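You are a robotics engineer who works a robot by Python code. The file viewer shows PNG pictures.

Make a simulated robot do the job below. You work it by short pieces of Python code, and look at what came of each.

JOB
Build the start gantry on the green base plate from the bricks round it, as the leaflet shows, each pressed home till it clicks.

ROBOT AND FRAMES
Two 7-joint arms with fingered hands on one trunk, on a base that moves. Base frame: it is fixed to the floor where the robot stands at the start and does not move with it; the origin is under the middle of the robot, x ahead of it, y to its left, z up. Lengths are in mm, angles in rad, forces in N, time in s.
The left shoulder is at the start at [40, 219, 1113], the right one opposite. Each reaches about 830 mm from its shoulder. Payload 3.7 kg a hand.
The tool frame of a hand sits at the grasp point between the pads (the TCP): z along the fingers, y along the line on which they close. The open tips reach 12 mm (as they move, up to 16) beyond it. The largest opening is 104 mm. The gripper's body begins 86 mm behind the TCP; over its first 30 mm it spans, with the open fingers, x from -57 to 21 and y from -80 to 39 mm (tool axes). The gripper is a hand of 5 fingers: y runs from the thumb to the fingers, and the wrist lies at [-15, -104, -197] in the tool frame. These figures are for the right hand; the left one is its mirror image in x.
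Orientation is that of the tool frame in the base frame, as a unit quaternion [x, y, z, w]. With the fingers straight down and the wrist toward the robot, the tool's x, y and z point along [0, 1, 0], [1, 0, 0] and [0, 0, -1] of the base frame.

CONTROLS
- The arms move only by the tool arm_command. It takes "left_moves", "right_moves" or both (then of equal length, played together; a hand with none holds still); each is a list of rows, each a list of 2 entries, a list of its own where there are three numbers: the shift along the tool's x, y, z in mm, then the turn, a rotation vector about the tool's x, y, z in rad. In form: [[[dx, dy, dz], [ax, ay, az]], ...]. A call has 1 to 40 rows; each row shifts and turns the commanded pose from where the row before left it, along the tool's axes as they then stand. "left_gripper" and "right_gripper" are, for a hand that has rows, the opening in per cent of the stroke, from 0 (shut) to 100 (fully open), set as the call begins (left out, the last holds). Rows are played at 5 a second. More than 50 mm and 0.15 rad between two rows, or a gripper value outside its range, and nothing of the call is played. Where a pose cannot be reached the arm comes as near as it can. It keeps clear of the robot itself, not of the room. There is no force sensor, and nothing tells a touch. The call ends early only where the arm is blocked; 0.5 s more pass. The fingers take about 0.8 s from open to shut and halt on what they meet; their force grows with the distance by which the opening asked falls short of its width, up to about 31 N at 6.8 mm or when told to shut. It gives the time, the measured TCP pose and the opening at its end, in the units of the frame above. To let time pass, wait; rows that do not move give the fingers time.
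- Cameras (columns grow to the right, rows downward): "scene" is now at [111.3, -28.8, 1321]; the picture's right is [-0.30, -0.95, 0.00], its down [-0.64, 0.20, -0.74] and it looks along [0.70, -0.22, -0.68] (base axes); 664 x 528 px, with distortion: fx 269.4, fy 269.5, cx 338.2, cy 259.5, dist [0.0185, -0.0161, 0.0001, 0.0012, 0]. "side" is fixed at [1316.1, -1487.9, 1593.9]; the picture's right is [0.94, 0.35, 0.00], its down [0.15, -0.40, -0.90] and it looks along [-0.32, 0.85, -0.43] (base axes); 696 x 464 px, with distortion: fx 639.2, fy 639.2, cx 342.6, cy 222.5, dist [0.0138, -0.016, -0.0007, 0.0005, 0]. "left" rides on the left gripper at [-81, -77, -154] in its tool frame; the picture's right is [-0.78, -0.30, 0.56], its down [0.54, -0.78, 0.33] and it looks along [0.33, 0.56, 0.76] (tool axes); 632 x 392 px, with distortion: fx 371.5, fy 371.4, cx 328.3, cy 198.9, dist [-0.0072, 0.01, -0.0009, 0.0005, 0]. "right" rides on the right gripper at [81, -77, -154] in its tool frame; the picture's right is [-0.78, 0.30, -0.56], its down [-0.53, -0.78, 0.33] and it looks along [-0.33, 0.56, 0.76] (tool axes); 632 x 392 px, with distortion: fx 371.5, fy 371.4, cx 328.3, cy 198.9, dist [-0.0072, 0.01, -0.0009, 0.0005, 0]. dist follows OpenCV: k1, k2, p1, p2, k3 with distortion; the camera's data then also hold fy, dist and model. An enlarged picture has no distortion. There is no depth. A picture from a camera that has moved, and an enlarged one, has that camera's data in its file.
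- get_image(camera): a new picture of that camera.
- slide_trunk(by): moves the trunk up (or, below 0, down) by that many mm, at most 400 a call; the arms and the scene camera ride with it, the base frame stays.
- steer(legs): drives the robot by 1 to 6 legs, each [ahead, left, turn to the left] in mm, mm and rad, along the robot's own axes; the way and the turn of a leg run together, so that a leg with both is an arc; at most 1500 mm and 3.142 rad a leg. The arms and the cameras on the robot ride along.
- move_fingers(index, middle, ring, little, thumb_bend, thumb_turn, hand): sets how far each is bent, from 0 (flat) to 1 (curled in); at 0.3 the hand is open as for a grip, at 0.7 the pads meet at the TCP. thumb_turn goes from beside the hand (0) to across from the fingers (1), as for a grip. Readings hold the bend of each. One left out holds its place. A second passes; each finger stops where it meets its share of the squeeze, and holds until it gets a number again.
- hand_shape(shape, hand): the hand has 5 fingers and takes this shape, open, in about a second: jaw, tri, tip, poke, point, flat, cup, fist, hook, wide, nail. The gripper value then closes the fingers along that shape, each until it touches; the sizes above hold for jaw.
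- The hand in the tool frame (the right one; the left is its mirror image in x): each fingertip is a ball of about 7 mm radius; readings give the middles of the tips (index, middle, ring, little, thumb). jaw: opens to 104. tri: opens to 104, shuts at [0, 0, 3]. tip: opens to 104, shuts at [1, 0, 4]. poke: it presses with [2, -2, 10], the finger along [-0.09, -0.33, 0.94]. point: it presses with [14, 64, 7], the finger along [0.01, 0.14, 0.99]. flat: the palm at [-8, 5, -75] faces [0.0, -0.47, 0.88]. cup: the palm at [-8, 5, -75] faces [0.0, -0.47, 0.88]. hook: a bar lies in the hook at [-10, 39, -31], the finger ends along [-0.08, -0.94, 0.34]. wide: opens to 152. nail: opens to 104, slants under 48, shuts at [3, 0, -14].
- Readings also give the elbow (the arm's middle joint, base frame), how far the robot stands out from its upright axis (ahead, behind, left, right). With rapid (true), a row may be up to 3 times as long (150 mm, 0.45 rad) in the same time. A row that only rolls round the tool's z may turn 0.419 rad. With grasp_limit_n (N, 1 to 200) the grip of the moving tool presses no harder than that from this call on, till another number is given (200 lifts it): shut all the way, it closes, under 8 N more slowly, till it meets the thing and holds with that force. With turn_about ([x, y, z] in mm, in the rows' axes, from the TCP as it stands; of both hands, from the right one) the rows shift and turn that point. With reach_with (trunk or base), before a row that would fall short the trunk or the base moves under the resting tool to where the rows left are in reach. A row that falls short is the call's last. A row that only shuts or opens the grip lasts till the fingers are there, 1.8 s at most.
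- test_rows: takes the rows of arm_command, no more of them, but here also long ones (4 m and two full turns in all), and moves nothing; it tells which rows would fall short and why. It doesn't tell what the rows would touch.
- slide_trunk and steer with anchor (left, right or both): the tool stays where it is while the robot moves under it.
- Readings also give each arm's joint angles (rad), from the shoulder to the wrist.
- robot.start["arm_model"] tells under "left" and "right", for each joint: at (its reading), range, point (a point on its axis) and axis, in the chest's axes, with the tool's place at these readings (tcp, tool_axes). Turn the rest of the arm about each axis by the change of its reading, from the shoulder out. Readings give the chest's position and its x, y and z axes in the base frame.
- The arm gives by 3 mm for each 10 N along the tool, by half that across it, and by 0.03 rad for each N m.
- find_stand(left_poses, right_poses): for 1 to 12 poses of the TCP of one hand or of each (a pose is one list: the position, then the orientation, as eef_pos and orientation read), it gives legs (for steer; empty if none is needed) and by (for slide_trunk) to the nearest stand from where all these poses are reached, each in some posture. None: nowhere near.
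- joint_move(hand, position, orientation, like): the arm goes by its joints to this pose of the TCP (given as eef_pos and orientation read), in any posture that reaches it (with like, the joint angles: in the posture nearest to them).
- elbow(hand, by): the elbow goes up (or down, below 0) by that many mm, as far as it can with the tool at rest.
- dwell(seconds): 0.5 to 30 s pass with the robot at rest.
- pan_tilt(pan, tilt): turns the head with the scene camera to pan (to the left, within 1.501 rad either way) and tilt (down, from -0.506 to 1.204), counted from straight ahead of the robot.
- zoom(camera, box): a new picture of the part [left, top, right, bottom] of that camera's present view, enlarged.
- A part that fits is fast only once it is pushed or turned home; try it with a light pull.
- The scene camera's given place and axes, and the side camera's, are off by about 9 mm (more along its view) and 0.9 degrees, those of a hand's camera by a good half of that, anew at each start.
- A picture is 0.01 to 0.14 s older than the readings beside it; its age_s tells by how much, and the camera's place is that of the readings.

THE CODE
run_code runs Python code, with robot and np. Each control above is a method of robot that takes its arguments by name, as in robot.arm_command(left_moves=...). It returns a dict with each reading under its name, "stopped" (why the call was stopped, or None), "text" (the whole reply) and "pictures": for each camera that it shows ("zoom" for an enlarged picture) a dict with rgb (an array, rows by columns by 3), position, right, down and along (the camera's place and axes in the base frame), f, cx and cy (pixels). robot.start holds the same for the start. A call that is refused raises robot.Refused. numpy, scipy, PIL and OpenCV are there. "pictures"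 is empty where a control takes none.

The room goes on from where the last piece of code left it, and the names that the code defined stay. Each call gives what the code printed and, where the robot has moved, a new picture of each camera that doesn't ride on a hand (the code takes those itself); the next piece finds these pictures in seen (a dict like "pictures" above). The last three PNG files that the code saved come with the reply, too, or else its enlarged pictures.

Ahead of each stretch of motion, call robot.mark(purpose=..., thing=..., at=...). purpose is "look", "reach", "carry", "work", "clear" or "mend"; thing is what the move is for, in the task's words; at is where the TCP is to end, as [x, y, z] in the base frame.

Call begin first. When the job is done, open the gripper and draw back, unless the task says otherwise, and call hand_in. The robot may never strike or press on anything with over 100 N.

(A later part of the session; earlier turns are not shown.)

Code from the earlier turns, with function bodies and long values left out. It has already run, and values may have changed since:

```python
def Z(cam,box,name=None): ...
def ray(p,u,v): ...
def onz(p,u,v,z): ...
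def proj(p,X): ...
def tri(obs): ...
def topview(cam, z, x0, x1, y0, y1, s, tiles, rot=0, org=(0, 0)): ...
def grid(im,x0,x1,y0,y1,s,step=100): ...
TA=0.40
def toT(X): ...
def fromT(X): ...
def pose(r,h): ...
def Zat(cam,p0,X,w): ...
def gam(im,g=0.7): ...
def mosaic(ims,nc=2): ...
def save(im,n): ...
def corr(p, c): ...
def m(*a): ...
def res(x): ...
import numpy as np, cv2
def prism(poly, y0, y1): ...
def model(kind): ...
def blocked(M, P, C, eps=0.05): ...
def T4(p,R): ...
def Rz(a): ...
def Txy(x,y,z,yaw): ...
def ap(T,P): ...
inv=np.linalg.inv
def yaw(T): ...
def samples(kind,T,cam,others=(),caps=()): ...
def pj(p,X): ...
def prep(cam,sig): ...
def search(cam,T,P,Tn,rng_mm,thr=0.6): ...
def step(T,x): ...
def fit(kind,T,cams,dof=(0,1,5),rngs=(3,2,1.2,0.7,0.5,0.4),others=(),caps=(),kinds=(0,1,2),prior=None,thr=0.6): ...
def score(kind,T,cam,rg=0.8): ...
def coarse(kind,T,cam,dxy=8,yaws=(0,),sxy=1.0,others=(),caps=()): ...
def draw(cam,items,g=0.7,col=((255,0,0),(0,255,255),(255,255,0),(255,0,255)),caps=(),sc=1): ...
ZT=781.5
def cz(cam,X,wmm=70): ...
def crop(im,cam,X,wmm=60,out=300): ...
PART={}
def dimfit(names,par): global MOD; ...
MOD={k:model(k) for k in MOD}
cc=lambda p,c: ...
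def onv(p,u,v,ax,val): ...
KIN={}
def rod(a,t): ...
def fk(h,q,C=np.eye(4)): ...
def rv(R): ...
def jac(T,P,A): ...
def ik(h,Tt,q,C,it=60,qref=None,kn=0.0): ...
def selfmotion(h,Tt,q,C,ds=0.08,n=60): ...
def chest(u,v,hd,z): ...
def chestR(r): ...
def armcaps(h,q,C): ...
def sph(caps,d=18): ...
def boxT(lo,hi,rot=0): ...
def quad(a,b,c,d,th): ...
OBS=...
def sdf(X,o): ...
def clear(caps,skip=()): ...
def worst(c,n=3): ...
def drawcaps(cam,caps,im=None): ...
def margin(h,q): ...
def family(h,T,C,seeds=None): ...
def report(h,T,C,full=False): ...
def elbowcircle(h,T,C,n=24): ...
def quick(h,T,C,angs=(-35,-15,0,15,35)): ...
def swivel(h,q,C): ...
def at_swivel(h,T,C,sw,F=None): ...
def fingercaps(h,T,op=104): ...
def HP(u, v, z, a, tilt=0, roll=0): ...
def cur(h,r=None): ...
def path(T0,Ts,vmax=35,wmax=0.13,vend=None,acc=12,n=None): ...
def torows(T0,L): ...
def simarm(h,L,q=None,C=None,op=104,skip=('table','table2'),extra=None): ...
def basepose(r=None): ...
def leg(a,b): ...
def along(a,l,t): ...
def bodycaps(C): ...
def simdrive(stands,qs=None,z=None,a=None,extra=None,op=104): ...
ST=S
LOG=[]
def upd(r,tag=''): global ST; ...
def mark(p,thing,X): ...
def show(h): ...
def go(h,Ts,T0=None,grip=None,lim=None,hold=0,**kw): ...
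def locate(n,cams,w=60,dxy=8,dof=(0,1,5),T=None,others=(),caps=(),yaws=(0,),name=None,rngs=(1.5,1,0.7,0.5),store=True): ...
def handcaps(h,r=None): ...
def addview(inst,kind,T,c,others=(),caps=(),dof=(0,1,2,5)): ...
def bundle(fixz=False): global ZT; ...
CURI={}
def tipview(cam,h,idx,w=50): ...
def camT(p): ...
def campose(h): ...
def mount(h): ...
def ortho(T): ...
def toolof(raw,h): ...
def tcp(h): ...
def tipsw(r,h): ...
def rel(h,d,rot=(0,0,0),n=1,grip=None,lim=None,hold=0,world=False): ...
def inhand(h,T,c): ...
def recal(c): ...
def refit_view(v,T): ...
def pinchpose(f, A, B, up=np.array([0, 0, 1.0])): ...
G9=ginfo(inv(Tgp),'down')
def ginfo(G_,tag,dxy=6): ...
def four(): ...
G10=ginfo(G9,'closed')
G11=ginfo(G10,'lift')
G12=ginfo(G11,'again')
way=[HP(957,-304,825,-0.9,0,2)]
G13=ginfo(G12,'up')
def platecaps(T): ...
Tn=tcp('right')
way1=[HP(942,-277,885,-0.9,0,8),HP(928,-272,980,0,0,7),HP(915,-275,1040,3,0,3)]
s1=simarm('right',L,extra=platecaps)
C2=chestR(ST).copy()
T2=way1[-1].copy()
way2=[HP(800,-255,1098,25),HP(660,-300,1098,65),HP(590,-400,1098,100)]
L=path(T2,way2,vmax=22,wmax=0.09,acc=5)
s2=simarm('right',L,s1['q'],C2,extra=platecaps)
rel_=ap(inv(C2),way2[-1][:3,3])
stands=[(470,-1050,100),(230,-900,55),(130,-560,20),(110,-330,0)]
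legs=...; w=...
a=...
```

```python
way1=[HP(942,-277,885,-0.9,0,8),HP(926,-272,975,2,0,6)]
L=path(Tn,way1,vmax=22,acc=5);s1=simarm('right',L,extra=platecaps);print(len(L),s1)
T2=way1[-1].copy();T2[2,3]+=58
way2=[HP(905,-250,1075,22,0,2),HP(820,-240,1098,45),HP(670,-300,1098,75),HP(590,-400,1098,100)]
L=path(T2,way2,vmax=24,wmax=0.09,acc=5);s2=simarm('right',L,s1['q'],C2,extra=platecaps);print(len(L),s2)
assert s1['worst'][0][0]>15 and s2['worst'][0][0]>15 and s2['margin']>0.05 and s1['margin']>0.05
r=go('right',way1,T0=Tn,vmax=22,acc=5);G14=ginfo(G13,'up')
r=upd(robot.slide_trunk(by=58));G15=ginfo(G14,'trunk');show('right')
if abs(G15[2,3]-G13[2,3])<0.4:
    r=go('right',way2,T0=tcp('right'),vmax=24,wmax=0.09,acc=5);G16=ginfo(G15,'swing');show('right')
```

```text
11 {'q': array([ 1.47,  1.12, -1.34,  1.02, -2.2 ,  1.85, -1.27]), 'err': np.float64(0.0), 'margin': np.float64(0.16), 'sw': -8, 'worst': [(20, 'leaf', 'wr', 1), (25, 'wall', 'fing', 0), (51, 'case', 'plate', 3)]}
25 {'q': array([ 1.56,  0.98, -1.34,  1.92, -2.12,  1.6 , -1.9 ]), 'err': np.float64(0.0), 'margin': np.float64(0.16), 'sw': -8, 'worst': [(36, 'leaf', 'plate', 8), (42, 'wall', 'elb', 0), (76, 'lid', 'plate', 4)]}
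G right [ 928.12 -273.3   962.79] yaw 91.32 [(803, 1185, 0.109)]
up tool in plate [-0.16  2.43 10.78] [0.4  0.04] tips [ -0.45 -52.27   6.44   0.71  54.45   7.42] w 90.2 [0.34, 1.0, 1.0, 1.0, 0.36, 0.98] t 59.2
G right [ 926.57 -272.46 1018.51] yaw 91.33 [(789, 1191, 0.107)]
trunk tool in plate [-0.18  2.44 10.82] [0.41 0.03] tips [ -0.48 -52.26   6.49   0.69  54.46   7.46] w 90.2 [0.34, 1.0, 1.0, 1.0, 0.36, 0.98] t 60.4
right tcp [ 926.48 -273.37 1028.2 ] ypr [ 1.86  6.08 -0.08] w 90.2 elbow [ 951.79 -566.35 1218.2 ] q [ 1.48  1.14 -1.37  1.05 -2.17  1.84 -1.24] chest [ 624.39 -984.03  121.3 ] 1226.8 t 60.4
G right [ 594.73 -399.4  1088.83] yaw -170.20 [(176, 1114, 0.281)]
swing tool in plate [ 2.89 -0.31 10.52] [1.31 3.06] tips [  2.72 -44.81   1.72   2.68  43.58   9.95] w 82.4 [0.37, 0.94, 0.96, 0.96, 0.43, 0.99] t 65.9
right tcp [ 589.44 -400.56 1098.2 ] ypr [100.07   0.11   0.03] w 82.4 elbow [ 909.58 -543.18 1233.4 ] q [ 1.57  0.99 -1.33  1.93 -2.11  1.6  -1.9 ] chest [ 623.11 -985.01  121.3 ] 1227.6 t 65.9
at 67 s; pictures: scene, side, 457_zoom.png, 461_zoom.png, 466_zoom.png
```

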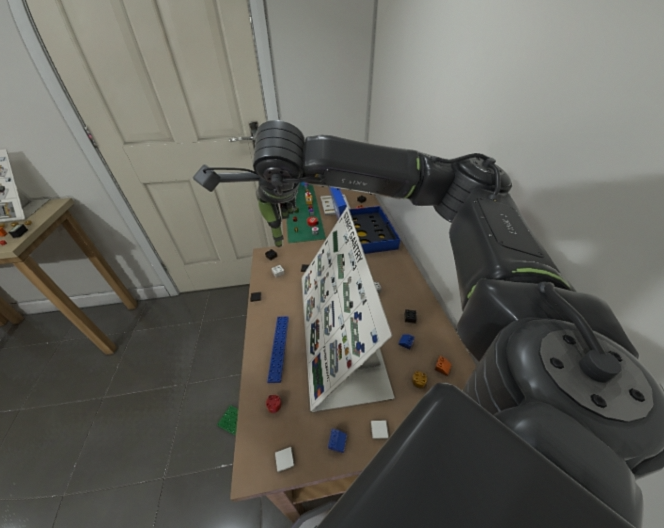

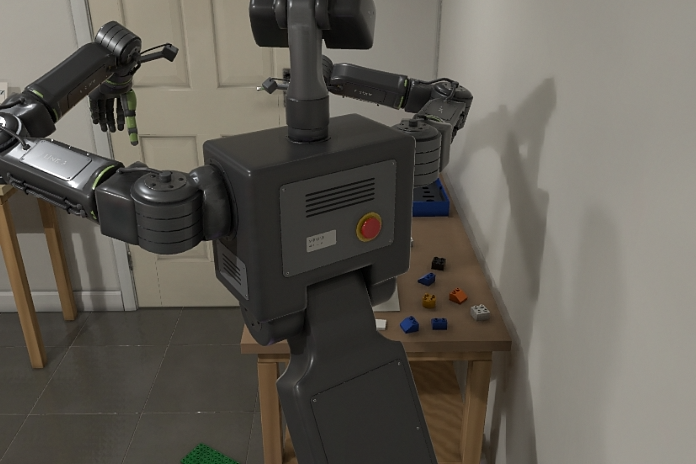

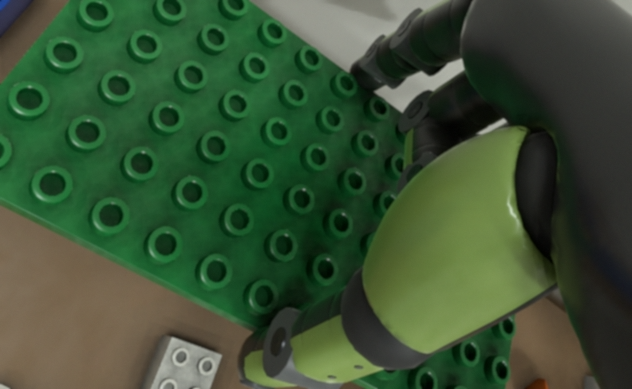

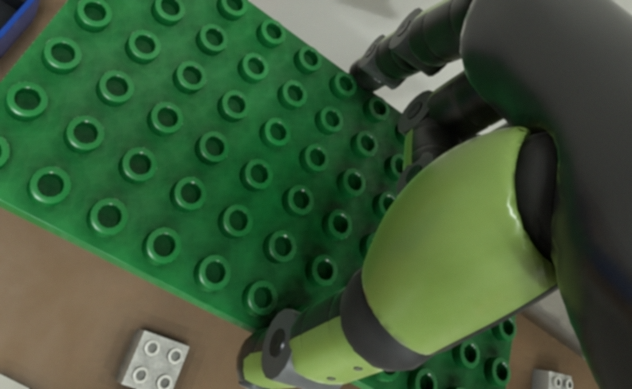

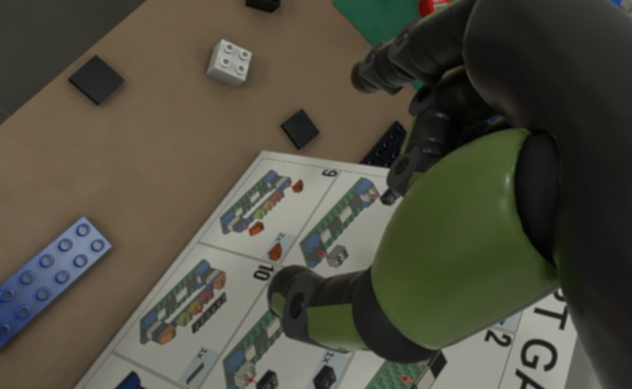

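```python
a=cc(Z('scene',[190,380,290,460]),'scene');b=cc(Z('side',[150,404,250,464]),'side');c_=cc(Z('left',[0,0,632,392]),'left');d=cc(Z('scene',[225,235,345,330]),'scene')
save(mosaic([gam(x['rgb']) for x in(a,b,c_,d)]),'a')
print(toT(onz(a,250,270,6)),toT(onz(b,360,310,6)))
for n in('W1','K1','BTB','B12','red','WTA','WTB','S1','K2','S4'): locate(n,['scene'],60 if n!='B12' else 180,store=False)
print(LOG[-1][1]['text'])
```

```text
[ 204.03 -320.79    6.  ] [ 212.27 -251.6     6.  ]
W1 scene [ 559.66 -177.19  780.09] yaw 22.04 [(270, 304, 0.131)]
K1 scene [538.22 -82.84 780.09] yaw 35.11 [(261, 302, 0.184)]
BTB scene [ 656.35 -174.28  780.09] yaw -14.22 [(82, 156, 0.174)]
B12 scene [ 552.66 -465.77  780.09] yaw 81.00 [(866, 1003, 0.062)]
red scene [ 537.03 -612.03  780.09] yaw -16.49 [(197, 230, 0.079)]
WTA scene [ 554.71 -718.19  780.09] yaw 6.51 [(133, 156, 0.083)]
WTB scene [ 754.99 -705.3   780.09] yaw -9.96 [(128, 156, 0.075)]
S1 scene [ 663.55 -709.53  780.09] yaw -23.99 [(211, 262, 0.113)]
K2 scene [ 932.53 -446.69  780.09] yaw -20.56 [(288, 308, 0.094)]
S4 scene [ 890.33 -519.87  780.09] yaw 138.59 [(235, 271, 0.087)]
t: 65.9
left_eef_pos: [438.3, -458.6, 1195.2]
left_orientation: [-0.455, 0.891, -0.001, 0.0]
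left_gripper_width: 103.6
left_shape: jaw
left_bend: [0.3, 0.3, 0.3, 0.3, 0.3, 0.97]
left_fingertips: [[-6.1, 57.7, 3.9], [11.1, 59.0, 3.9], [27.8, 60.1, 0.4], [43.8, 56.5, -19.2], [-0.2, -59.4, 2.0]]
left_joint angles: [1.733, 0.613, -1.246, 1.684, -1.957, 1.642, -2.149]
left_elbow: [488.0, -802.6, 1276.8]
right_eef_pos: [698.9, -139.4, 1098.2]
right_orientation: [-0.284, 0.959, -0.001, 0.0]
right_gripper_width: 82.4
right_shape: tip
right_bend: [0.37, 0.94, 0.96, 0.96, 0.43, 0.99]
right_fingertips: [[-0.6, 44.9, 6.4], [-8.0, -3.6, -48.3], [-24.9, -6.7, -55.8], [-36.2, -8.2, -61.8], [0.0, -43.8, 2.9]]
right_joint angles: [1.571, 0.986, -1.335, 1.93, -2.11, 1.6, -1.899]
right_elbow: [1049.3, -146.1, 1233.4]
right joints allow a turn about the tool's z of: [2.618, -0.873]
trunk travel left (down, up): [-467.0, 5.0]
robot x, y, heading: [961.0, -664.5, 2.516]
stands out: [622.0, 293.0, 459.0, 544.0]
chest position: [957.5, -664.6, 1227.6]
chest axes: [[-0.8112, 0.5848, -0.0029], [-0.5848, -0.8112, 0.0006], [-0.002, 0.0022, 1.0]]
head pan, tilt: [-0.749, 0.721]
at 72 s; pictures: a.png
```

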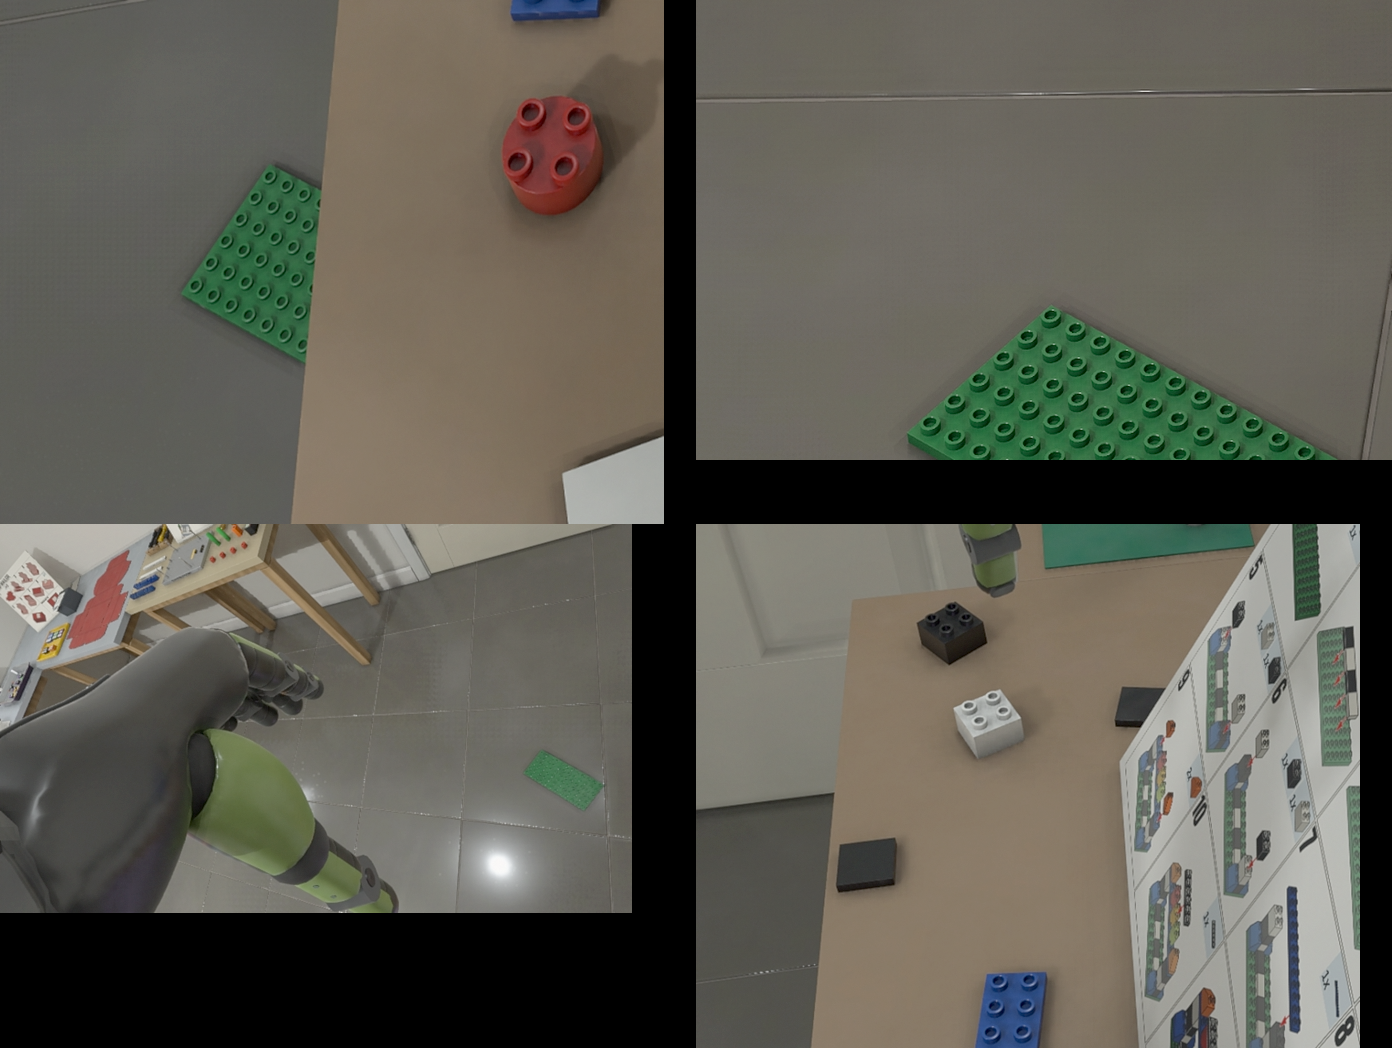

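```python
hr=cc(Z('right',[0,0,632,392]),'right');sc=cc(Z('scene',[280,190,420,420]),'scene')
im=gam(sc['rgb']).copy()
for X in ([634.5,-225,782],[615.5,-643,783],[765,-651,1046],[784.5,-232,1045],[806,-645,783]):
    q=pj(sc,fromT(X));cv2.circle(im,(int(q[0]),int(q[1])),4,(255,0,0),1)
save(mosaic([gam(hr['rgb']),im]),'a')
X=onz(d,866-696,862-524,ZT+6);o=locate('BTA',['scene','right'],T=Txy(X[0],X[1],ZT,0),yaws=np.arange(0,1.57,0.06),store=False);PART['BTA'][1]=o[0][0];CURI['BTA']='BTA2'
o=locate('B12',['scene'],180,store=False);PART['B12'][1]=o[0][0];CURI['B12']='B122'
p1=onz(a,182,292,6);p2=onz(a,272,164,6);p3=onz(a,305,362,6);print(toT(p1),toT(p2),toT(p3))
ex=(p3-p1)/np.linalg.norm(p3-p1);cen=(p1+p2)/2+ex*96
o=locate('G',['left','side'],200,T=Txy(cen[0],cen[1],0,np.arctan2(ex[1],ex[0])),dxy=7,yaws=np.arange(-.06,.06,.02),store=False,name='b');PART['G'][1]=o[1][0];CURI['G']='Gfloor'
```

```text
BTA scene [ 486.68 -274.8   780.09] yaw -1.32 [(148, 156, 0.128)]
BTA right [ 486.85 -275.57  780.09] yaw -1.29 [(101, 156, 0.072)]
B12 scene [ 552.66 -465.77  780.09] yaw 81.00 [(868, 1003, 0.062)]
[ 157.37 -326.05    6.  ] [ 212.66 -248.36    6.  ] [ 248.24 -389.29    6.  ]
G left [ 265.84 -344.97    0.  ] yaw -34.40 [(1712, 2112, 0.166)]
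G side [ 261.25 -342.23    0.  ] yaw -34.40 [(973, 2099, 0.091)]
at 72 s; pictures: a.png, b.png
```

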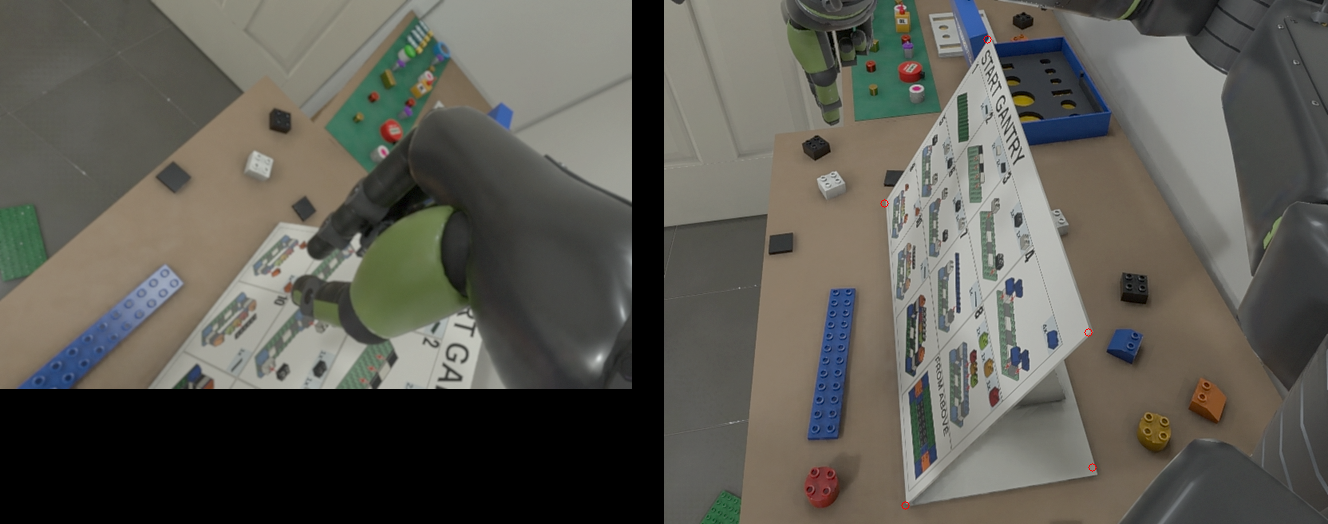

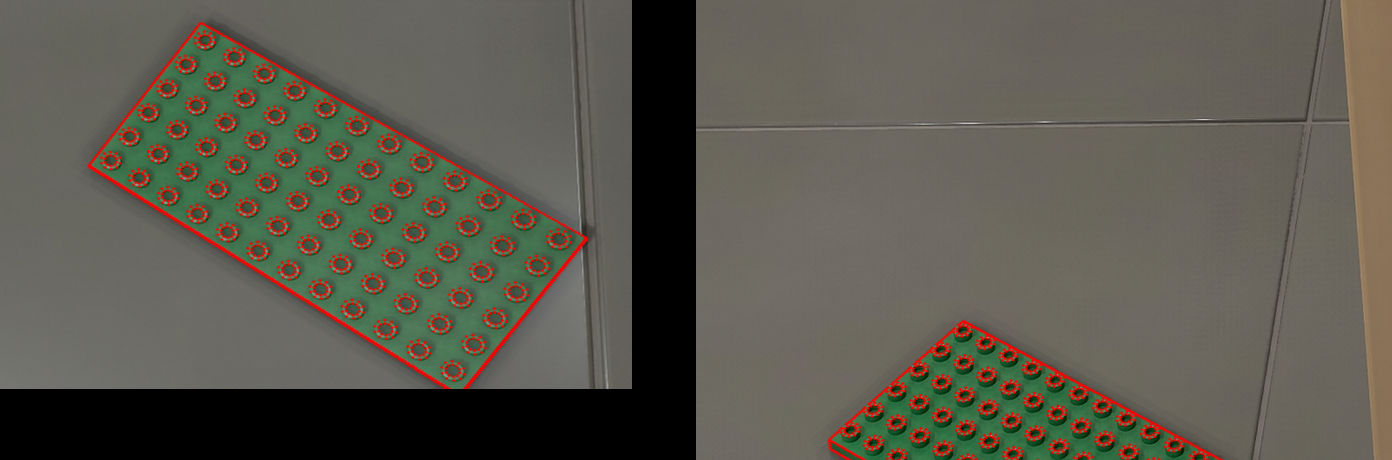

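```python
Gf=PART['G'][1].copy();Gf[:2,3]=fromT([263,-343])
OBS['floorplate']=(T4(Gf[:3,3]+[0,0,5],Gf[:3,:3]),np.array([96,48,60.]))
OBS['unk']=boxT([-1500,-1100,0],[-850,130,2000]);OBS['stool']=boxT([-1200,-1600,0],[-700,-1150,500])
q0=np.array(ST['right_joint angles'])
for hd,px,py in [(56,170,-370),(56,90,-400),(40,150,-380),(70,90,-420),(70,30,-430),(45,80,-400)]:
    h_=np.radians(hd);b=np.array([263,-343])-np.array([[np.cos(h_),-np.sin(h_)],[np.sin(h_),np.cos(h_)]])@[px,py]
    Chi=chest(b[0],b[1],h_,1227);Clo=chest(b[0],b[1],h_,765)
    Ta=HP(487,-275,830,0);q,e=ik('right',Ta,q0,Chi,100)
    s0=simarm('right',path(Ta,[HP(560,-177,830,22),HP(670,-75,800,22),HP(600,-150,830,0)]),q,Chi)
    s1=simarm('right',path(HP(600,-150,830,0),[HP(330,-300,860,56),HP(263,-343,760,56),HP(263,-343,472,56)]),s0['q'],Chi,skip=())
    q=s1['q'];caps=armcaps('right',q,Clo);Sx,N=sph(caps);loc=ap(inv(Clo),Sx[:,:3]);m=Sx[:,2]<300
    print(hd,px,py,b.round(),'\n  ',s0,'\n  ',s1,'base clearance',(np.hypot(loc[m,0],loc[m,1])-Sx[m,3]-255).min().round(),'plate',(sdf(np.r_[fromT(b),5],'floorplate')-255).round(),worst(clear(caps,('floorplate',)),1))
```

```text
Traceback (most recent call last):
  File "code58", line 12, in <module>
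    print(hd,px,py,b.round(),'\n  ',s0,'\n  ',s1,'base clearance',(np.hypot(loc[m,0],loc[m,1])-Sx[m,3]-255).min().round(),'plate',(sdf(np.r_[fromT(b),5],'floorplate')-255).round(),worst(clear(caps,('floorplate',)),1))
                                                                  ~~~~~~~~~~~~~~~~~~~~~~~~~~~~~~~~~~~~~~~~~~~~~^^
ValueError: zero-size array to reduction operation minimum which has no identity
at 72 s; pictures: none, as the robot has not moved
```

```python
for hd,px,py in [(56,170,-370),(56,90,-400),(40,150,-380),(70,90,-420),(70,30,-430),(45,80,-400)]:
    h_=np.radians(hd);b=np.array([263,-343])-np.array([[np.cos(h_),-np.sin(h_)],[np.sin(h_),np.cos(h_)]])@[px,py]
    Chi=chest(b[0],b[1],h_,1227);Clo=chest(b[0],b[1],h_,765)
    Ta=HP(487,-275,830,0);q,e=ik('right',Ta,q0,Chi,100)
    s0=simarm('right',path(Ta,[HP(560,-177,830,22),HP(670,-75,800,22),HP(600,-150,830,0)]),q,Chi)
    s1=simarm('right',path(HP(600,-150,830,0),[HP(330,-300,860,56),HP(263,-343,760,56),HP(263,-343,472,56)]),s0['q'],Chi,skip=())
    q=s1['q'];caps=armcaps('right',q,Clo);Sx,N=sph(caps);loc=ap(inv(Clo),Sx[:,:3]);m=Sx[:,2]<300
    print(hd,px,py,b.round(),'\n  ',s0,'\n  ',s1,'\n   base clearance',(np.hypot(loc[m,0],loc[m,1])-Sx[m,3]-255).min().round() if m.any() else None,'plate',(sdf(np.r_[fromT(b),5],'floorplate')-255).round(),worst(clear(caps,('floorplate',)),1))
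```

```text
56 170 -370 [-139. -277.] 
   {'q': array([ 1.24,  1.08, -1.77,  1.25, -2.33,  0.93, -1.55]), 'err': np.float64(0.1), 'margin': np.float64(0.21), 'sw': 19, 'worst': [(24, 'leaf', 'fing', 13), (49, 'clutter', 'fing', 9), (68, 'lid', 'fing', 9)]} 
   {'q': array([ 2.33,  2.55, -2.55,  1.56, -2.84, -0.01, -2.98]), 'err': np.float64(638.7), 'margin': np.float64(0.02), 'sw': -8, 'worst': [(25, 'leaf', 'fing', 0), (45, 'table', 'fing', 0), (99, 'legFL', 'fing', 0)]} 
   base clearance None plate 45.0 [(-24, 'shelf', 'palm')]
56 90 -400 [-119. -194.] 
   {'q': array([ 1.15,  1.33, -1.72,  1.5 , -2.43,  0.89, -1.49]), 'err': np.float64(0.1), 'margin': np.float64(0.07), 'sw': 22, 'worst': [(24, 'leaf', 'fing', 13), (49, 'clutter', 'fing', 9), (68, 'lid', 'fing', 9)]} 
   {'q': array([ 2.21,  2.55, -2.55,  1.42, -2.84, -0.24, -2.94]), 'err': np.float64(620.1), 'margin': np.float64(0.02), 'sw': 5, 'worst': [(25, 'leaf', 'fing', 0), (30, 'table', 'palm', 23), (99, 'legFL', 'fing', 0)]} 
   base clearance None plate 52.0 [(-36, 'shelf', 'palm')]
40 150 -380 [ -96. -148.] 
   {'q': array([ 1.19,  1.06, -1.68,  1.44, -2.45,  0.94, -1.61]), 'err': np.float64(0.1), 'margin': np.float64(0.13), 'sw': 14, 'worst': [(24, 'leaf', 'fing', 13), (49, 'clutter', 'fing', 9), (68, 'lid', 'fing', 9)]} 
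   {'q': array([ 2.2 ,  2.55, -2.55,  1.4 , -2.84, -0.32, -2.93]), 'err': np.float64(674.0), 'margin': np.float64(0.02), 'sw': 6, 'worst': [(25, 'leaf', 'fing', 0), (43, 'table', 'palm', 23), (99, 'legFL', 'fing', 0)]} 
   base clearance None plate 55.0 [(27, 'shelf', 'palm')]
70 90 -420 [-162. -284.] 
   {'q': array([ 1.23,  1.4 , -1.88,  1.31, -2.28,  0.8 , -1.49]), 'err': np.float64(0.1), 'margin': np.float64(0.17), 'sw': 30, 'worst': [(24, 'leaf', 'fing', 13), (49, 'clutter', 'fing', 9), (68, 'lid', 'fing', 9)]} 
   {'q': array([ 2.31,  2.55, -2.55,  1.46, -2.84, -0.06, -2.98]), 'err': np.float64(594.6), 'margin': np.float64(0.02), 'sw': -4, 'worst': [(25, 'leaf', 'fing', 0), (31, 'table', 'palm', 23), (99, 'legFL', 'fing', 0)]} 
   base clearance None plate 67.0 [(-39, 'shelf', 'palm')]
70 30 -430 [-151. -224.] 
   {'q': array([ 1.11,  1.56, -1.81,  1.45, -2.36,  0.75, -1.43]), 'err': np.float64(0.1), 'margin': np.float64(0.05), 'sw': 33, 'worst': [(24, 'leaf', 'fing', 13), (49, 'clutter', 'fing', 9), (68, 'lid', 'fing', 9)]} 
   {'q': array([ 2.22,  2.55, -2.55,  1.36, -2.84, -0.25, -2.88]), 'err': np.float64(591.0), 'margin': np.float64(0.02), 'sw': 5, 'worst': [(21, 'table', 'palm', 23), (25, 'leaf', 'fing', 0), (99, 'legFL', 'fing', 0)]} 
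   base clearance None plate 70.0 [(-38, 'shelf', 'palm')]
45 80 -400 [ -76. -117.] 
   {'q': array([ 1.22,  1.29, -1.81,  1.64, -2.52,  0.91, -1.48]), 'err': np.float64(12.0), 'margin': np.float64(0.02), 'sw': 21, 'worst': [(24, 'leaf', 'fing', 13), (49, 'clutter', 'fing', 9), (68, 'lid', 'fing', 9)]} 
   {'q': array([ 2.15,  2.55, -2.55,  1.32, -2.84, -0.45, -2.89]), 'err': np.float64(655.1), 'margin': np.float64(0.02), 'sw': 12, 'worst': [(25, 'leaf', 'fing', 0), (33, 'table', 'palm', 23), (99, 'legFL', 'fing', 0)]} 
   base clearance None plate 57.0 [(-7, 'shelf', 'palm')]
at 72 s; pictures: none, as the robot has not moved
```

```python
rng=np.random.default_rng(0)
def allfam(h,T,C,n=25):
    lo,hi=KIN[h]['rng'].T;F=[]
    for i in range(n):
        q,e=ik(h,T,lo+(hi-lo)*(0.15+0.7*rng.random(7)),C,60)
        if e<1 and not any(np.abs(np.array(f)-q).max(1).min()<0.15 for f in F): F.append(selfmotion(h,T,q,C,0.12,50))
    return F
for hd,px,py in [(56,170,-370),(40,150,-380),(56,90,-400)]:
    h_=np.radians(hd);b=np.array([263,-343])-np.array([[np.cos(h_),-np.sin(h_)],[np.sin(h_),np.cos(h_)]])@[px,py]
    Chi=chest(b[0],b[1],h_,1227);Clo=chest(b[0],b[1],h_,765);print('stand',hd,px,py,b.round())
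    for F in allfam('right',HP(263,-343,10,56),Clo):
        print('  family',len(F))
        for q in F[2::8]:
            Sx,N=sph(armcaps('right',q,Clo));loc=ap(inv(Clo),Sx[:,:3]);m=Sx[:,2]<300;bc=(np.hypot(loc[m,0],loc[m,1])-Sx[m,3]-255).min().round()
            s1=simarm('right',path(HP(263,-343,472,56),[HP(310,-320,650,56),HP(335,-305,810,56),HP(430,-275,840,56),HP(523,-245,830,56),HP(523,-245,800,0)],vmax=45),q,Chi,skip=('floorplate',),extra=platecaps)
            print('    ',q,'elb',ap(inv(Clo),fk('right',q,Clo)[1][3]).round(),bc,'->',s1['q'],s1['err'],s1['margin'],s1['worst'][0])
```

```text
stand 56 170 -370 [-139. -277.]
  family 56
     [ 0.29  0.56 -2.31  0.74  2.2   0.82 -0.03] elb [ 105. -376. -267.] 15.0 -> [-1.13  2.55 -0.42  1.72  2.84  0.51  0.59] 126.6 0.02 (6, 'table', 'plate', 21)
     [ 0.05  0.64 -1.57  0.74  1.71  0.6  -0.17] elb [  51. -392. -265.] 15.0 -> [-1.13  2.55 -0.42  1.72  2.84  0.51  0.59] 126.6 0.02 (6, 'table', 'plate', 21)
     [-0.18  0.58 -0.9   0.74  1.11  0.39 -0.09] elb [   2. -379. -271.] 15.0 -> [-0.03  0.48  0.34  1.68  0.05 -1.31  0.73] 0.1 0.35 (6, 'table', 'plate', 21)
     [-0.28  0.46 -0.44  0.74  0.38  0.28  0.26] elb [ -25. -352. -281.] 15.0 -> [-1.13  2.23  0.02  1.69  0.51 -0.64  2.62] 79.2 0.02 (6, 'table', 'plate', 21)
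     [-0.32  0.35 -0.11  0.74 -0.39  0.28  0.72] elb [ -37. -325. -289.] 15.0 -> [-1.13  2.23  0.02  1.69  0.51 -0.64  2.62] 79.2 0.02 (6, 'table', 'plate', 21)
     [-0.3   0.2   0.31  0.74 -1.14  0.4   1.08] elb [ -36. -286. -301.] 15.0 -> [-1.13  2.28 -0.03  1.69  0.49 -0.61  2.7 ] 79.4 0.02 (6, 'table', 'plate', 21)
     [-0.17  0.01  0.91  0.74 -1.8   0.64  1.13] elb [  -5. -238. -314.] 15.0 -> [ 0.26 -0.03  0.86  1.82 -2.84  1.25  2.98] 278.7 0.02 (6, 'table', 'plate', 21)
  family 36
     [-0.32  0.32 -0.03  0.74  2.59 -0.3  -2.32] elb [ -38. -318. -291.] 15.0 -> [-1.13  2.55 -0.42  1.72  2.84  0.51  0.59] 612.6 0.02 (6, 'table', 'plate', 21)
     [-0.29  0.15  0.43  0.74  1.84 -0.45 -2.02] elb [ -33. -275. -304.] 15.0 -> [-0.03  0.47  0.35  1.68  0.04 -1.31  0.72] 0.1 0.35 (6, 'table', 'plate', 21)
     [-0.13 -0.02  1.06  0.74  1.22 -0.7  -2.04] elb [   7. -230. -315.] 15.0 -> [ 0.31 -0.02  0.87  1.68 -0.3  -1.22  0.06] 0.1 0.21 (6, 'table', 'plate', 21)
     [ 0.11 -0.06  1.75  0.74  0.69 -0.92 -2.25] elb [  71. -220. -315.] 15.0 -> [ 0.8  -0.23  1.46  1.68 -0.52 -0.99 -0.53] 0.1 0.03 (6, 'table', 'plate', 21)
     [ 0.33  0.07  2.45  0.74  0.17 -1.03 -2.55] elb [ 126. -253. -303.] 15.0 -> [ 1.33 -0.12  2.09  1.68 -0.54 -0.69 -1.2 ] 0.0 0.12 (6, 'table', 'plate', 21)
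  family 51
     [-0.17  0.58 -0.91  0.74  1.13  0.4  -0.1 ] elb [   3. -379. -271.] 15.0 -> [-1.13  2.55 -0.42  1.72  2.84  0.51  0.59] 126.6 0.02 (6, 'table', 'plate', 21)
     [-0.28  0.46 -0.45  0.74  0.39  0.28  0.25] elb [ -25. -353. -280.] 15.0 -> [-1.13  2.23  0.02  1.69  0.51 -0.64  2.62] 79.2 0.02 (6, 'table', 'plate', 21)
     [-0.32  0.35 -0.12  0.74 -0.37  0.28  0.71] elb [ -36. -326. -289.] 15.0 -> [-1.13  2.23  0.02  1.69  0.51 -0.64  2.62] 79.2 0.02 (6, 'table', 'plate', 21)
     [-0.3   0.2   0.3   0.74 -1.12  0.4   1.08] elb [ -36. -287. -300.] 15.0 -> [-1.13  2.29 -0.03  1.69  0.49 -0.61  2.71] 79.4 0.02 (6, 'table', 'plate', 21)
     [-0.18  0.02  0.9   0.74 -1.78  0.63  1.13] elb [  -6. -239. -313.] 15.0 -> [ 0.26 -0.03  0.86  1.82 -2.84  1.25  2.98] 278.7 0.02 (6, 'table', 'plate', 21)
     [ 0.05 -0.06  1.58  0.74 -2.32  0.87  0.95] elb [  55. -218. -317.] 15.0 -> [ 0.26 -0.03  0.86  1.82 -2.84  1.25  2.98] 278.7 0.02 (6, 'table', 'plate', 21)
     [ 0.29  0.02  2.28  0.74 -2.84  1.01  0.67] elb [ 115. -241. -307.] 15.0 -> [ 0.26 -0.03  0.86  1.82 -2.84  1.25  2.98] 278.7 0.02 (6, 'table', 'plate', 21)
  family 3
     [-0.28  0.46 -0.44  0.74 -2.78 -0.28 -2.87] elb [ -25. -352. -281.] 15.0 -> [-1.13  2.23  0.02  1.69 -2.63  0.64 -0.52] 79.5 0.02 (6, 'table', 'plate', 21)
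stand 40 150 -380 [ -96. -148.]
  family 59
     [ 0.23  0.57 -2.29  0.59  1.84  0.82  0.07] elb [  87. -378. -270.] 43.0 -> [-1.13  2.55 -0.28  1.8   2.84  0.63  0.24] 124.8 0.02 (6, 'table', 'plate', 21)
     [ 0.03  0.63 -1.59  0.59  1.24  0.64  0.08] elb [  47. -391. -266.] 43.0 -> [-1.13  2.55 -0.28  1.8   2.84  0.63  0.24] 124.8 0.02 (6, 'table', 'plate', 21)
     [-0.14  0.59 -0.97  0.59  0.57  0.51  0.26] elb [  11. -382. -270.] 43.0 -> [-0.12  0.86 -0.06  1.77  0.3  -1.16  1.01] 7.5 0.02 (6, 'table', 'plate', 21)
     [-0.24  0.49 -0.45  0.59 -0.16  0.48  0.57] elb [ -13. -360. -279.] 43.0 -> [-0.12  0.89 -0.1   1.77  0.31 -1.15  1.05] 567.4 0.02 (6, 'table', 'plate', 21)
     [-0.28  0.35  0.06  0.59 -0.9   0.56  0.84] elb [ -24. -328. -291.] 43.0 -> [ 0.14  0.01  0.68  1.84 -2.84  1.28  2.98] 608.2 0.02 (6, 'table', 'plate', 21)
     [-0.21  0.18  0.66  0.59 -1.59  0.74  0.94] elb [ -11. -288. -305.] 43.0 -> [ 0.14  0.01  0.68  1.84 -2.84  1.28  2.98] 190.1 0.02 (6, 'table', 'plate', 21)
     [-0.04  0.08  1.33  0.59 -2.21  0.94  0.85] elb [  29. -262. -314.] 43.0 -> [ 0.14  0.01  0.68  1.84 -2.84  1.28  2.98] 190.1 0.02 (6, 'table', 'plate', 21)
     [ 0.16  0.1   2.02  0.59 -2.8   1.07  0.64] elb [  78. -267. -311.] 43.0 -> [ 0.14  0.01  0.68  1.84 -2.84  1.28  2.98] 190.1 0.02 (6, 'table', 'plate', 21)
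  family 36
     [-0.27  0.41 -0.17  0.59  2.57 -0.51 -2.41] elb [ -21. -343. -285.] 43.0 -> [-1.13  2.55 -0.28  1.8   2.84  0.63  0.24] 628.0 0.02 (6, 'table', 'plate', 21)
     [-0.25  0.25  0.39  0.59  1.84 -0.65 -2.22] elb [ -20. -305. -299.] 43.0 -> [-0.12  0.68  0.1   1.78  0.23 -1.21  0.81] 0.1 0.18 (6, 'table', 'plate', 21)
     [-0.13  0.11  1.03  0.59  1.19 -0.86 -2.23] elb [   9. -270. -311.] 43.0 -> [ 0.22 -0.05  0.75  1.78 -0.13 -1.26 -0.09] 0.1 0.3 (6, 'table', 'plate', 21)
     [ 0.07  0.07  1.72  0.59  0.6  -1.03 -2.4 ] elb [  57. -260. -314.] 43.0 -> [ 0.67 -0.32  1.32  1.78 -0.34 -1.12 -0.69] 16.2 0.02 (6, 'table', 'plate', 21)
     [ 0.25  0.16  2.4   0.59  0.01 -1.09 -2.64] elb [ 101. -284. -304.] 43.0 -> [ 1.31 -0.24  2.07  1.78 -0.43 -0.86 -1.43] 0.8 0.02 (6, 'table', 'plate', 21)
stand 56 90 -400 [-119. -194.]
  family 34
     [-0.4   0.33  0.08  0.6   2.64 -0.51 -2.45] elb [ -61. -322. -283.] 33.0 -> [-0.44  0.73  0.39  1.81  0.28 -1.17  0.97] 561.1 0.02 (6, 'table', 'plate', 21)
     [-0.34  0.17  0.63  0.6   1.91 -0.64 -2.24] elb [ -51. -285. -297.] 33.0 -> [-0.38  0.63  0.45  1.81  0.24 -1.2   0.85] 0.1 0.02 (6, 'table', 'plate', 21)
     [-0.19  0.06  1.26  0.6   1.26 -0.85 -2.24] elb [ -14. -257. -310.] 33.0 -> [ 0.16  0.02  0.99  1.81 -0.09 -1.27 -0.05] 0.1 0.21 (6, 'table', 'plate', 21)
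     [ 0.02  0.07  1.94  0.6   0.66 -1.03 -2.39] elb [  36. -259. -314.] 33.0 -> [ 0.67 -0.15  1.5   1.81 -0.3  -1.15 -0.66] 10.8 0.02 (6, 'table', 'plate', 21)
  family 63
     [ 0.12  0.55 -2.35  0.6   2.15  0.94  0.11] elb [  57. -373. -276.] 33.0 -> [-1.13  2.55 -0.48  1.85  2.84  0.66  0.52] 146.7 0.02 (6, 'table', 'plate', 21)
     [-0.08  0.62 -1.63  0.6   1.59  0.75  0.04] elb [  16. -388. -267.] 33.0 -> [ 1.41  1.56 -2.26  1.81  0.39 -0.83  2.  ] 0.1 0.31 (6, 'table', 'plate', 21)
     [-0.27  0.58 -0.96  0.6   0.97  0.58  0.12] elb [ -24. -379. -267.] 33.0 -> [-0.41  0.68  0.42  1.81  0.26 -1.19  0.91] 542.8 0.02 (6, 'table', 'plate', 21)
     [-0.38  0.47 -0.4   0.6   0.25  0.49  0.37] elb [ -50. -354. -273.] 33.0 -> [-0.39  0.64  0.44  1.81  0.25 -1.2   0.86] 132.3 0.02 (6, 'table', 'plate', 21)
     [-0.4   0.33  0.08  0.6  -0.5   0.51  0.69] elb [ -60. -322. -283.] 33.0 -> [ 0.11  0.03  0.97  1.87 -2.84  1.29  2.98] 593.3 0.02 (6, 'table', 'plate', 21)
     [-0.34  0.17  0.63  0.6  -1.23  0.65  0.9 ] elb [ -51. -285. -297.] 33.0 -> [ 0.11  0.03  0.97  1.87 -2.84  1.29  2.98] 183.6 0.02 (6, 'table', 'plate', 21)
     [-0.19  0.06  1.26  0.6  -1.88  0.85  0.9 ] elb [ -14. -257. -310.] 33.0 -> [ 0.11  0.03  0.97  1.87 -2.84  1.29  2.98] 183.6 0.02 (6, 'table', 'plate', 21)
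     [ 0.02  0.07  1.95  0.6  -2.48  1.03  0.75] elb [  36. -259. -314.] 33.0 -> [ 0.11  0.03  0.97  1.87 -2.84  1.29  2.98] 183.6 0.02 (6, 'table', 'plate', 21)
at 72 s; pictures: none, as the robot has not moved
```

```python
mark('mend','green base plate',fromT([263,-343,10]))
stands=[(400,-1060,105),(-90,-800,75),(-230,-330,45)]
legs,w=simdrive(stands);print(legs,w)
assert all(x[0]>35 or (x[1]=='legFR' and x[3]<0.2) for x in w)
r=upd(robot.steer(legs=legs));show('right')
legs,w=simdrive([(-100,-148,40)]);print(legs,w)
assert w[0][0]>30
r=upd(robot.steer(legs=legs));show('right');print(r['right_gripper_width'],r['right_fingertips'])
r=upd(robot.pan_tilt(pan=-0.75,tilt=0.95))
```

```text
[[18.806822130993446, 235.42045165290716, -0.28437659804290627], [262.9939415811403, 495.6424283644567, -0.5235987755982989], [340.91291646590065, 360.34575805639037, -0.5235987755982989]] [(18, 'legFR', 'base', 0.0), (81, 'wall', 'r_elb', 0.0), (113, 'tabS', 'knee', 1.29), (120, 'leaf', 'r_elb', 0.88), (120, 'shelf', 'knee', 0.0)]
right tcp [ 333.42 -171.8  1098.9 ] ypr [23.9   0.26  0.02] w 0.0 elbow [ 267.75 -514.59 1229.9 ] q [ 1.57  0.99 -1.33  1.93 -2.11  1.6  -1.9 ] chest [-226.37 -342.81   45.16] 1226.7 t 79.2
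[[224.93381332938733, 57.969538574955166, -0.09000423794177626]] [(58, 'floorplate', 'base', 0.96), (152, 'wallL', 'l_elb', 1.0), (210, 'tabB', 'base', 1.0), (257, 'lid', 'r_fing', 1.0), (261, 'clutter', 'r_fing', 1.0)]
right tcp [ 469.13  -25.94 1098.1 ] ypr [19.28  0.21 -0.09] w 0.0 elbow [ 377.32 -361.47 1233.3 ] q [ 1.57  0.99 -1.33  1.93 -2.11  1.6  -1.9 ] chest [-102.33 -150.1    40.45] 1226.7 t 81.8
0.0 [[2.2, 2.9, 4.1], [-8.8, -1.6, -59.3], [-25.2, -4.0, -66.6], [-37.2, -6.3, -70.9], [0.5, -6.9, 3.2]]
at 83 s; pictures: scene, side
```

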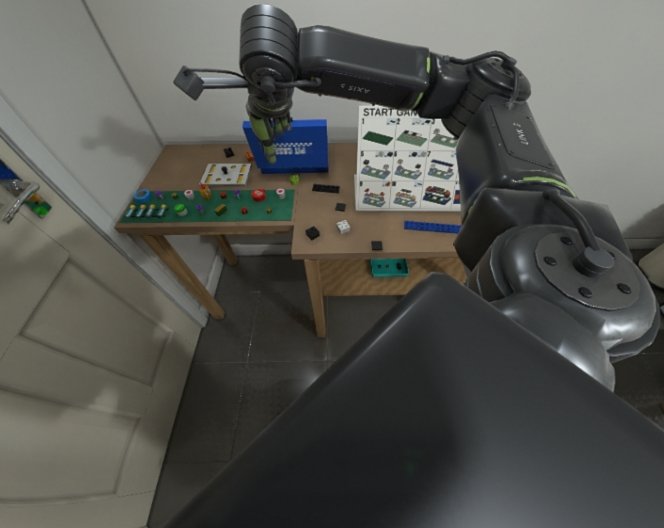

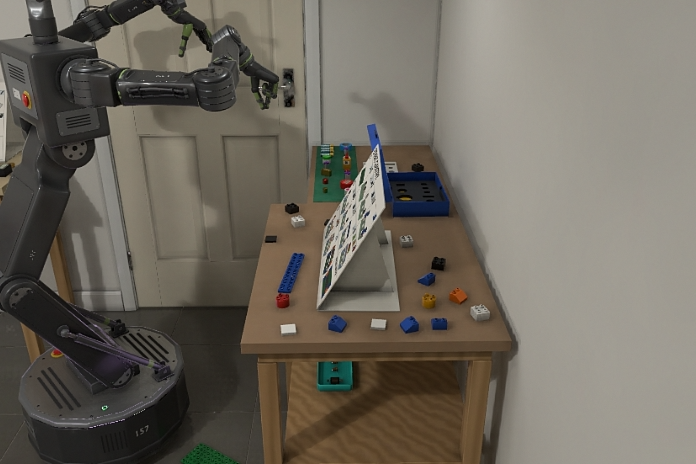

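```python
def simjoint(h,q0,q1,C=None,op=60,n=25):
    C=chestR(ST) if C is None else C;w={};P=[]
    for i,t in enumerate(np.linspace(0,1,n)):
        q=q0+t*(q1-q0);T=fk(h,q,C)[0];P.append(toT(T[:3,3]))
        for o,v in clear(armcaps(h,q,C)+fingercaps(h,T,op)).items():
            if o not in w or v[0]<w[o][0]: w[o]=v+(i,)
    P=np.array(P);e=(P[-1]-P[0])/np.linalg.norm(P[-1]-P[0]);s=np.clip((P-P[0])@e,0,np.linalg.norm(P[-1]-P[0]));dev=np.linalg.norm(P-P[0]-s[:,None]*e,axis=1).max()
    return dict(dev=round(dev),lo=P.min(0).round(),hi=P.max(0).round(),worst=sorted([(v[0],o,v[1],v[2]) for o,v in w.items()])[:2])
q0=np.array(ST['right_joint angles']);C=chestR(ST)
for T in (HP(500,-150,930,22),HP(420,-150,930,22)):
    q,e=ik('right',T,np.array([0.2,0.3,0.3,1.7,0,-1.3,0.3]),C,100)
    for q1 in selfmotion('right',T,q,C,0.12,40)[::5]: print(q1,round(swivel('right',q1,C)),simjoint('right',q0,q1))
    print()
```

```text
[ 2.04  1.27 -2.48  1.99  0.77 -0.86  1.42] 22 {'dev': 175, 'lo': array([ 332., -150.,  930.]), 'hi': array([ 523.,   94., 1147.]), 'worst': [(138, 'leaf', 'fing', 24), (142, 'table', 'fing', 24)]}
[ 1.67  1.35 -2.03  1.99  0.77 -0.95  1.3 ] 14 {'dev': 177, 'lo': array([ 336., -150.,  930.]), 'hi': array([ 536.,   95., 1173.]), 'worst': [(138, 'leaf', 'fing', 24), (142, 'table', 'fing', 24)]}
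[ 1.28  1.37 -1.59  1.99  0.76 -1.01  1.23] 8 {'dev': 182, 'lo': array([ 336., -150.,  930.]), 'hi': array([ 544.,   96., 1190.]), 'worst': [(138, 'leaf', 'fing', 24), (143, 'table', 'fing', 24)]}
[ 0.89  1.35 -1.15  1.99  0.75 -1.07  1.15] 2 {'dev': 188, 'lo': array([ 334., -150.,  930.]), 'hi': array([ 553.,   97., 1205.]), 'worst': [(138, 'leaf', 'fing', 24), (143, 'table', 'fing', 24)]}
[ 0.52  1.28 -0.7   1.99  0.72 -1.16  1.05] -6 {'dev': 199, 'lo': array([ 331., -150.,  930.]), 'hi': array([ 564.,  100., 1227.]), 'worst': [(138, 'leaf', 'fing', 24), (143, 'table', 'fing', 24)]}
[ 0.24  1.09 -0.29  1.99  0.65 -1.31  0.86] -22 {'dev': 230, 'lo': array([ 320., -150.,  930.]), 'hi': array([ 582.,  112., 1271.]), 'worst': [(138, 'leaf', 'fing', 24), (143, 'table', 'fing', 24)]}
[ 0.17  0.76  0.01  1.99  0.5  -1.5   0.56] -45 {'dev': 288, 'lo': array([ 297., -150.,  930.]), 'hi': array([ 600.,  131., 1341.]), 'worst': [(138, 'leaf', 'fing', 24), (143, 'table', 'fing', 24)]}
[ 0.22  0.42  0.24  1.99  0.29 -1.64  0.21] -70 {'dev': 354, 'lo': array([ 270., -150.,  930.]), 'hi': array([ 613.,  146., 1418.]), 'worst': [(138, 'leaf', 'fing', 24), (143, 'table', 'fing', 24)]}
[ 0.34  0.1   0.46  1.99  0.04 -1.7  -0.15] -94 {'dev': 421, 'lo': array([ 244., -150.,  930.]), 'hi': array([ 621.,  155., 1494.]), 'worst': [(138, 'leaf', 'fing', 24), (143, 'table', 'fing', 24)]}
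[ 0.52 -0.17  0.71  1.99 -0.21 -1.67 -0.5 ] -117 {'dev': 489, 'lo': array([ 215., -176.,  930.]), 'hi': array([ 623.,  160., 1567.]), 'worst': [(135, 'leaf', 'fing', 23), (143, 'table', 'fing', 24)]}

[ 2.02  1.33 -2.49  2.28  0.61 -1.06  1.62] 20 {'dev': 199, 'lo': array([ 305., -150.,  930.]), 'hi': array([ 468.,   90., 1150.]), 'worst': [(142, 'table', 'fing', 24), (183, 'legFL', 'fing', 24)]}
[ 1.64  1.39 -2.05  2.28  0.62 -1.12  1.51] 13 {'dev': 201, 'lo': array([ 307., -150.,  930.]), 'hi': array([ 468.,   91., 1170.]), 'worst': [(143, 'table', 'fing', 24), (183, 'legFL', 'fing', 24)]}
[ 1.23  1.41 -1.61  2.28  0.62 -1.17  1.45] 8 {'dev': 204, 'lo': array([ 307., -150.,  930.]), 'hi': array([ 468.,   92., 1184.]), 'worst': [(143, 'table', 'fing', 24), (183, 'legFL', 'fing', 24)]}
[ 0.83  1.4  -1.18  2.28  0.61 -1.21  1.38] 4 {'dev': 207, 'lo': array([ 307., -150.,  930.]), 'hi': array([ 473.,   92., 1196.]), 'worst': [(143, 'table', 'fing', 24), (183, 'legFL', 'fing', 24)]}
[ 0.44  1.35 -0.74  2.28  0.6  -1.26  1.3 ] -2 {'dev': 213, 'lo': array([ 305., -150.,  930.]), 'hi': array([ 484.,   94., 1212.]), 'worst': [(143, 'table', 'fing', 24), (183, 'legFL', 'fing', 24)]}
[ 0.12  1.18 -0.33  2.28  0.57 -1.38  1.12] -15 {'dev': 235, 'lo': array([ 295., -150.,  930.]), 'hi': array([ 501.,  103., 1246.]), 'worst': [(143, 'table', 'fing', 24), (183, 'legFL', 'fing', 24)]}
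[ 0.    0.85 -0.04  2.28  0.47 -1.56  0.8 ] -37 {'dev': 286, 'lo': array([ 270., -150.,  930.]), 'hi': array([ 520.,  121., 1308.]), 'worst': [(143, 'table', 'fing', 24), (183, 'legFL', 'fing', 24)]}
[ 0.03  0.48  0.15  2.28  0.29 -1.71  0.44] -61 {'dev': 345, 'lo': array([ 239., -150.,  930.]), 'hi': array([ 537.,  137., 1378.]), 'worst': [(143, 'table', 'fing', 24), (183, 'legFL', 'fing', 24)]}
[ 0.12  0.13  0.33  2.28  0.08 -1.78  0.05] -85 {'dev': 405, 'lo': array([ 207., -150.,  930.]), 'hi': array([ 550.,  149., 1447.]), 'worst': [(143, 'table', 'fing', 24), (183, 'legFL', 'fing', 24)]}
[ 0.26 -0.19  0.53  2.28 -0.14 -1.77 -0.33] -108 {'dev': 464, 'lo': array([ 176., -150.,  930.]), 'hi': array([ 558.,  156., 1514.]), 'worst': [(143, 'table', 'fing', 24), (183, 'legFL', 'fing', 24)]}
at 83 s; pictures: none, as the robot has not moved
```

```python
def hover(h,Ts,grip=None,minclear=12,**kw):
    T0=tcp(h);L=path(T0,Ts,**kw);sa=simarm(h,L,op=60)
    print('sim',len(L),sa)
    assert sa['err']<3 and sa['worst'][0][0]>=minclear and len(L)<=40
    r=go(h,Ts,T0=T0,grip=grip,**kw);show(h);return r
def seepart(h,n,T=None,dof=(0,1,2,5),dxy=6,w=70,name='a',others=(),yaws=(0,),kinds=(0,1,2),rngs=(1.5,1,0.7,0.5,0.4),prior=None):
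    k=PART[n][0];T=PART[n][1] if T is None else T;cp=handcaps(h)
    c_=cz(h,ap(T,[0,0,MOD[k]['h']/2]),w);T2=T
    if dxy: T2,s=coarse(k,T,c_,dxy,yaws,others=others,caps=cp)
    T2,st,_=fit(k,T2,[c_],dof=dof,rngs=rngs,others=others,caps=cp,kinds=kinds,prior=prior)
    G=inhand(h,T2,c_);f=np.array(ST[h+'_fingertips'])[[0,4]]
    print(n,h,toT(T2[:3,3]),'yaw %.2f'%np.degrees(yaw(T2)-TA),'tilt',np.degrees(T2[2,:2]),st,'tips in part',ap(inv(G),f).ravel())
    if name: save(draw(c_,[(k,T2)],caps=cp,sc=1.5),name)
    return T2,c_,G
mark('mend','white brick (making room for the base plate)',PART['W1'][1][:3,3]+[0,0,16])
r=hover('right',[HP(545,-165,900,22),HP(560,-177.5,838,22)],grip=47);print(r['right_fingertips'],r['right_gripper_width'])
T2,c_,G=seepart('right','W1');addview('W1','brick',T2,c_,caps=handcaps('right'))
```

```text
sim 12 {'q': array([ 1.06,  1.27, -1.57,  1.63, -2.44,  0.7 , -1.97]), 'err': np.float64(0.0), 'margin': np.float64(0.42), 'sw': 15, 'worst': [(38, 'leaf', 'fing', 11), (115, 'legFL', 'fing', 11), (151, 'clutter', 'fing', 11)]}
right tcp [ 562.26 -179.31  836.9 ] ypr [21.9   0.26  0.02] w 49.6 elbow [ 334.43 -457.01 1169.3 ] q [ 1.02  1.27 -1.52  1.63 -2.43  0.71 -2.  ] chest [-101.36 -151.92   40.44] 1227.2 t 86.4
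[[-0.8, 33.0, 4.7], [-8.7, -4.5, -46.6], [-24.5, -7.0, -55.9], [-36.1, -7.6, -62.8], [0.0, -32.9, 2.6]] 49.6
W1 right [ 559.38 -178.09  781.51] yaw 21.65 tilt [0. 0.] [(246, 282, 0.059)] tips in part [ 34.16  -0.79  52.82 -31.74  -0.35  55.11]
at 86 s; pictures: scene, side, a.png
```

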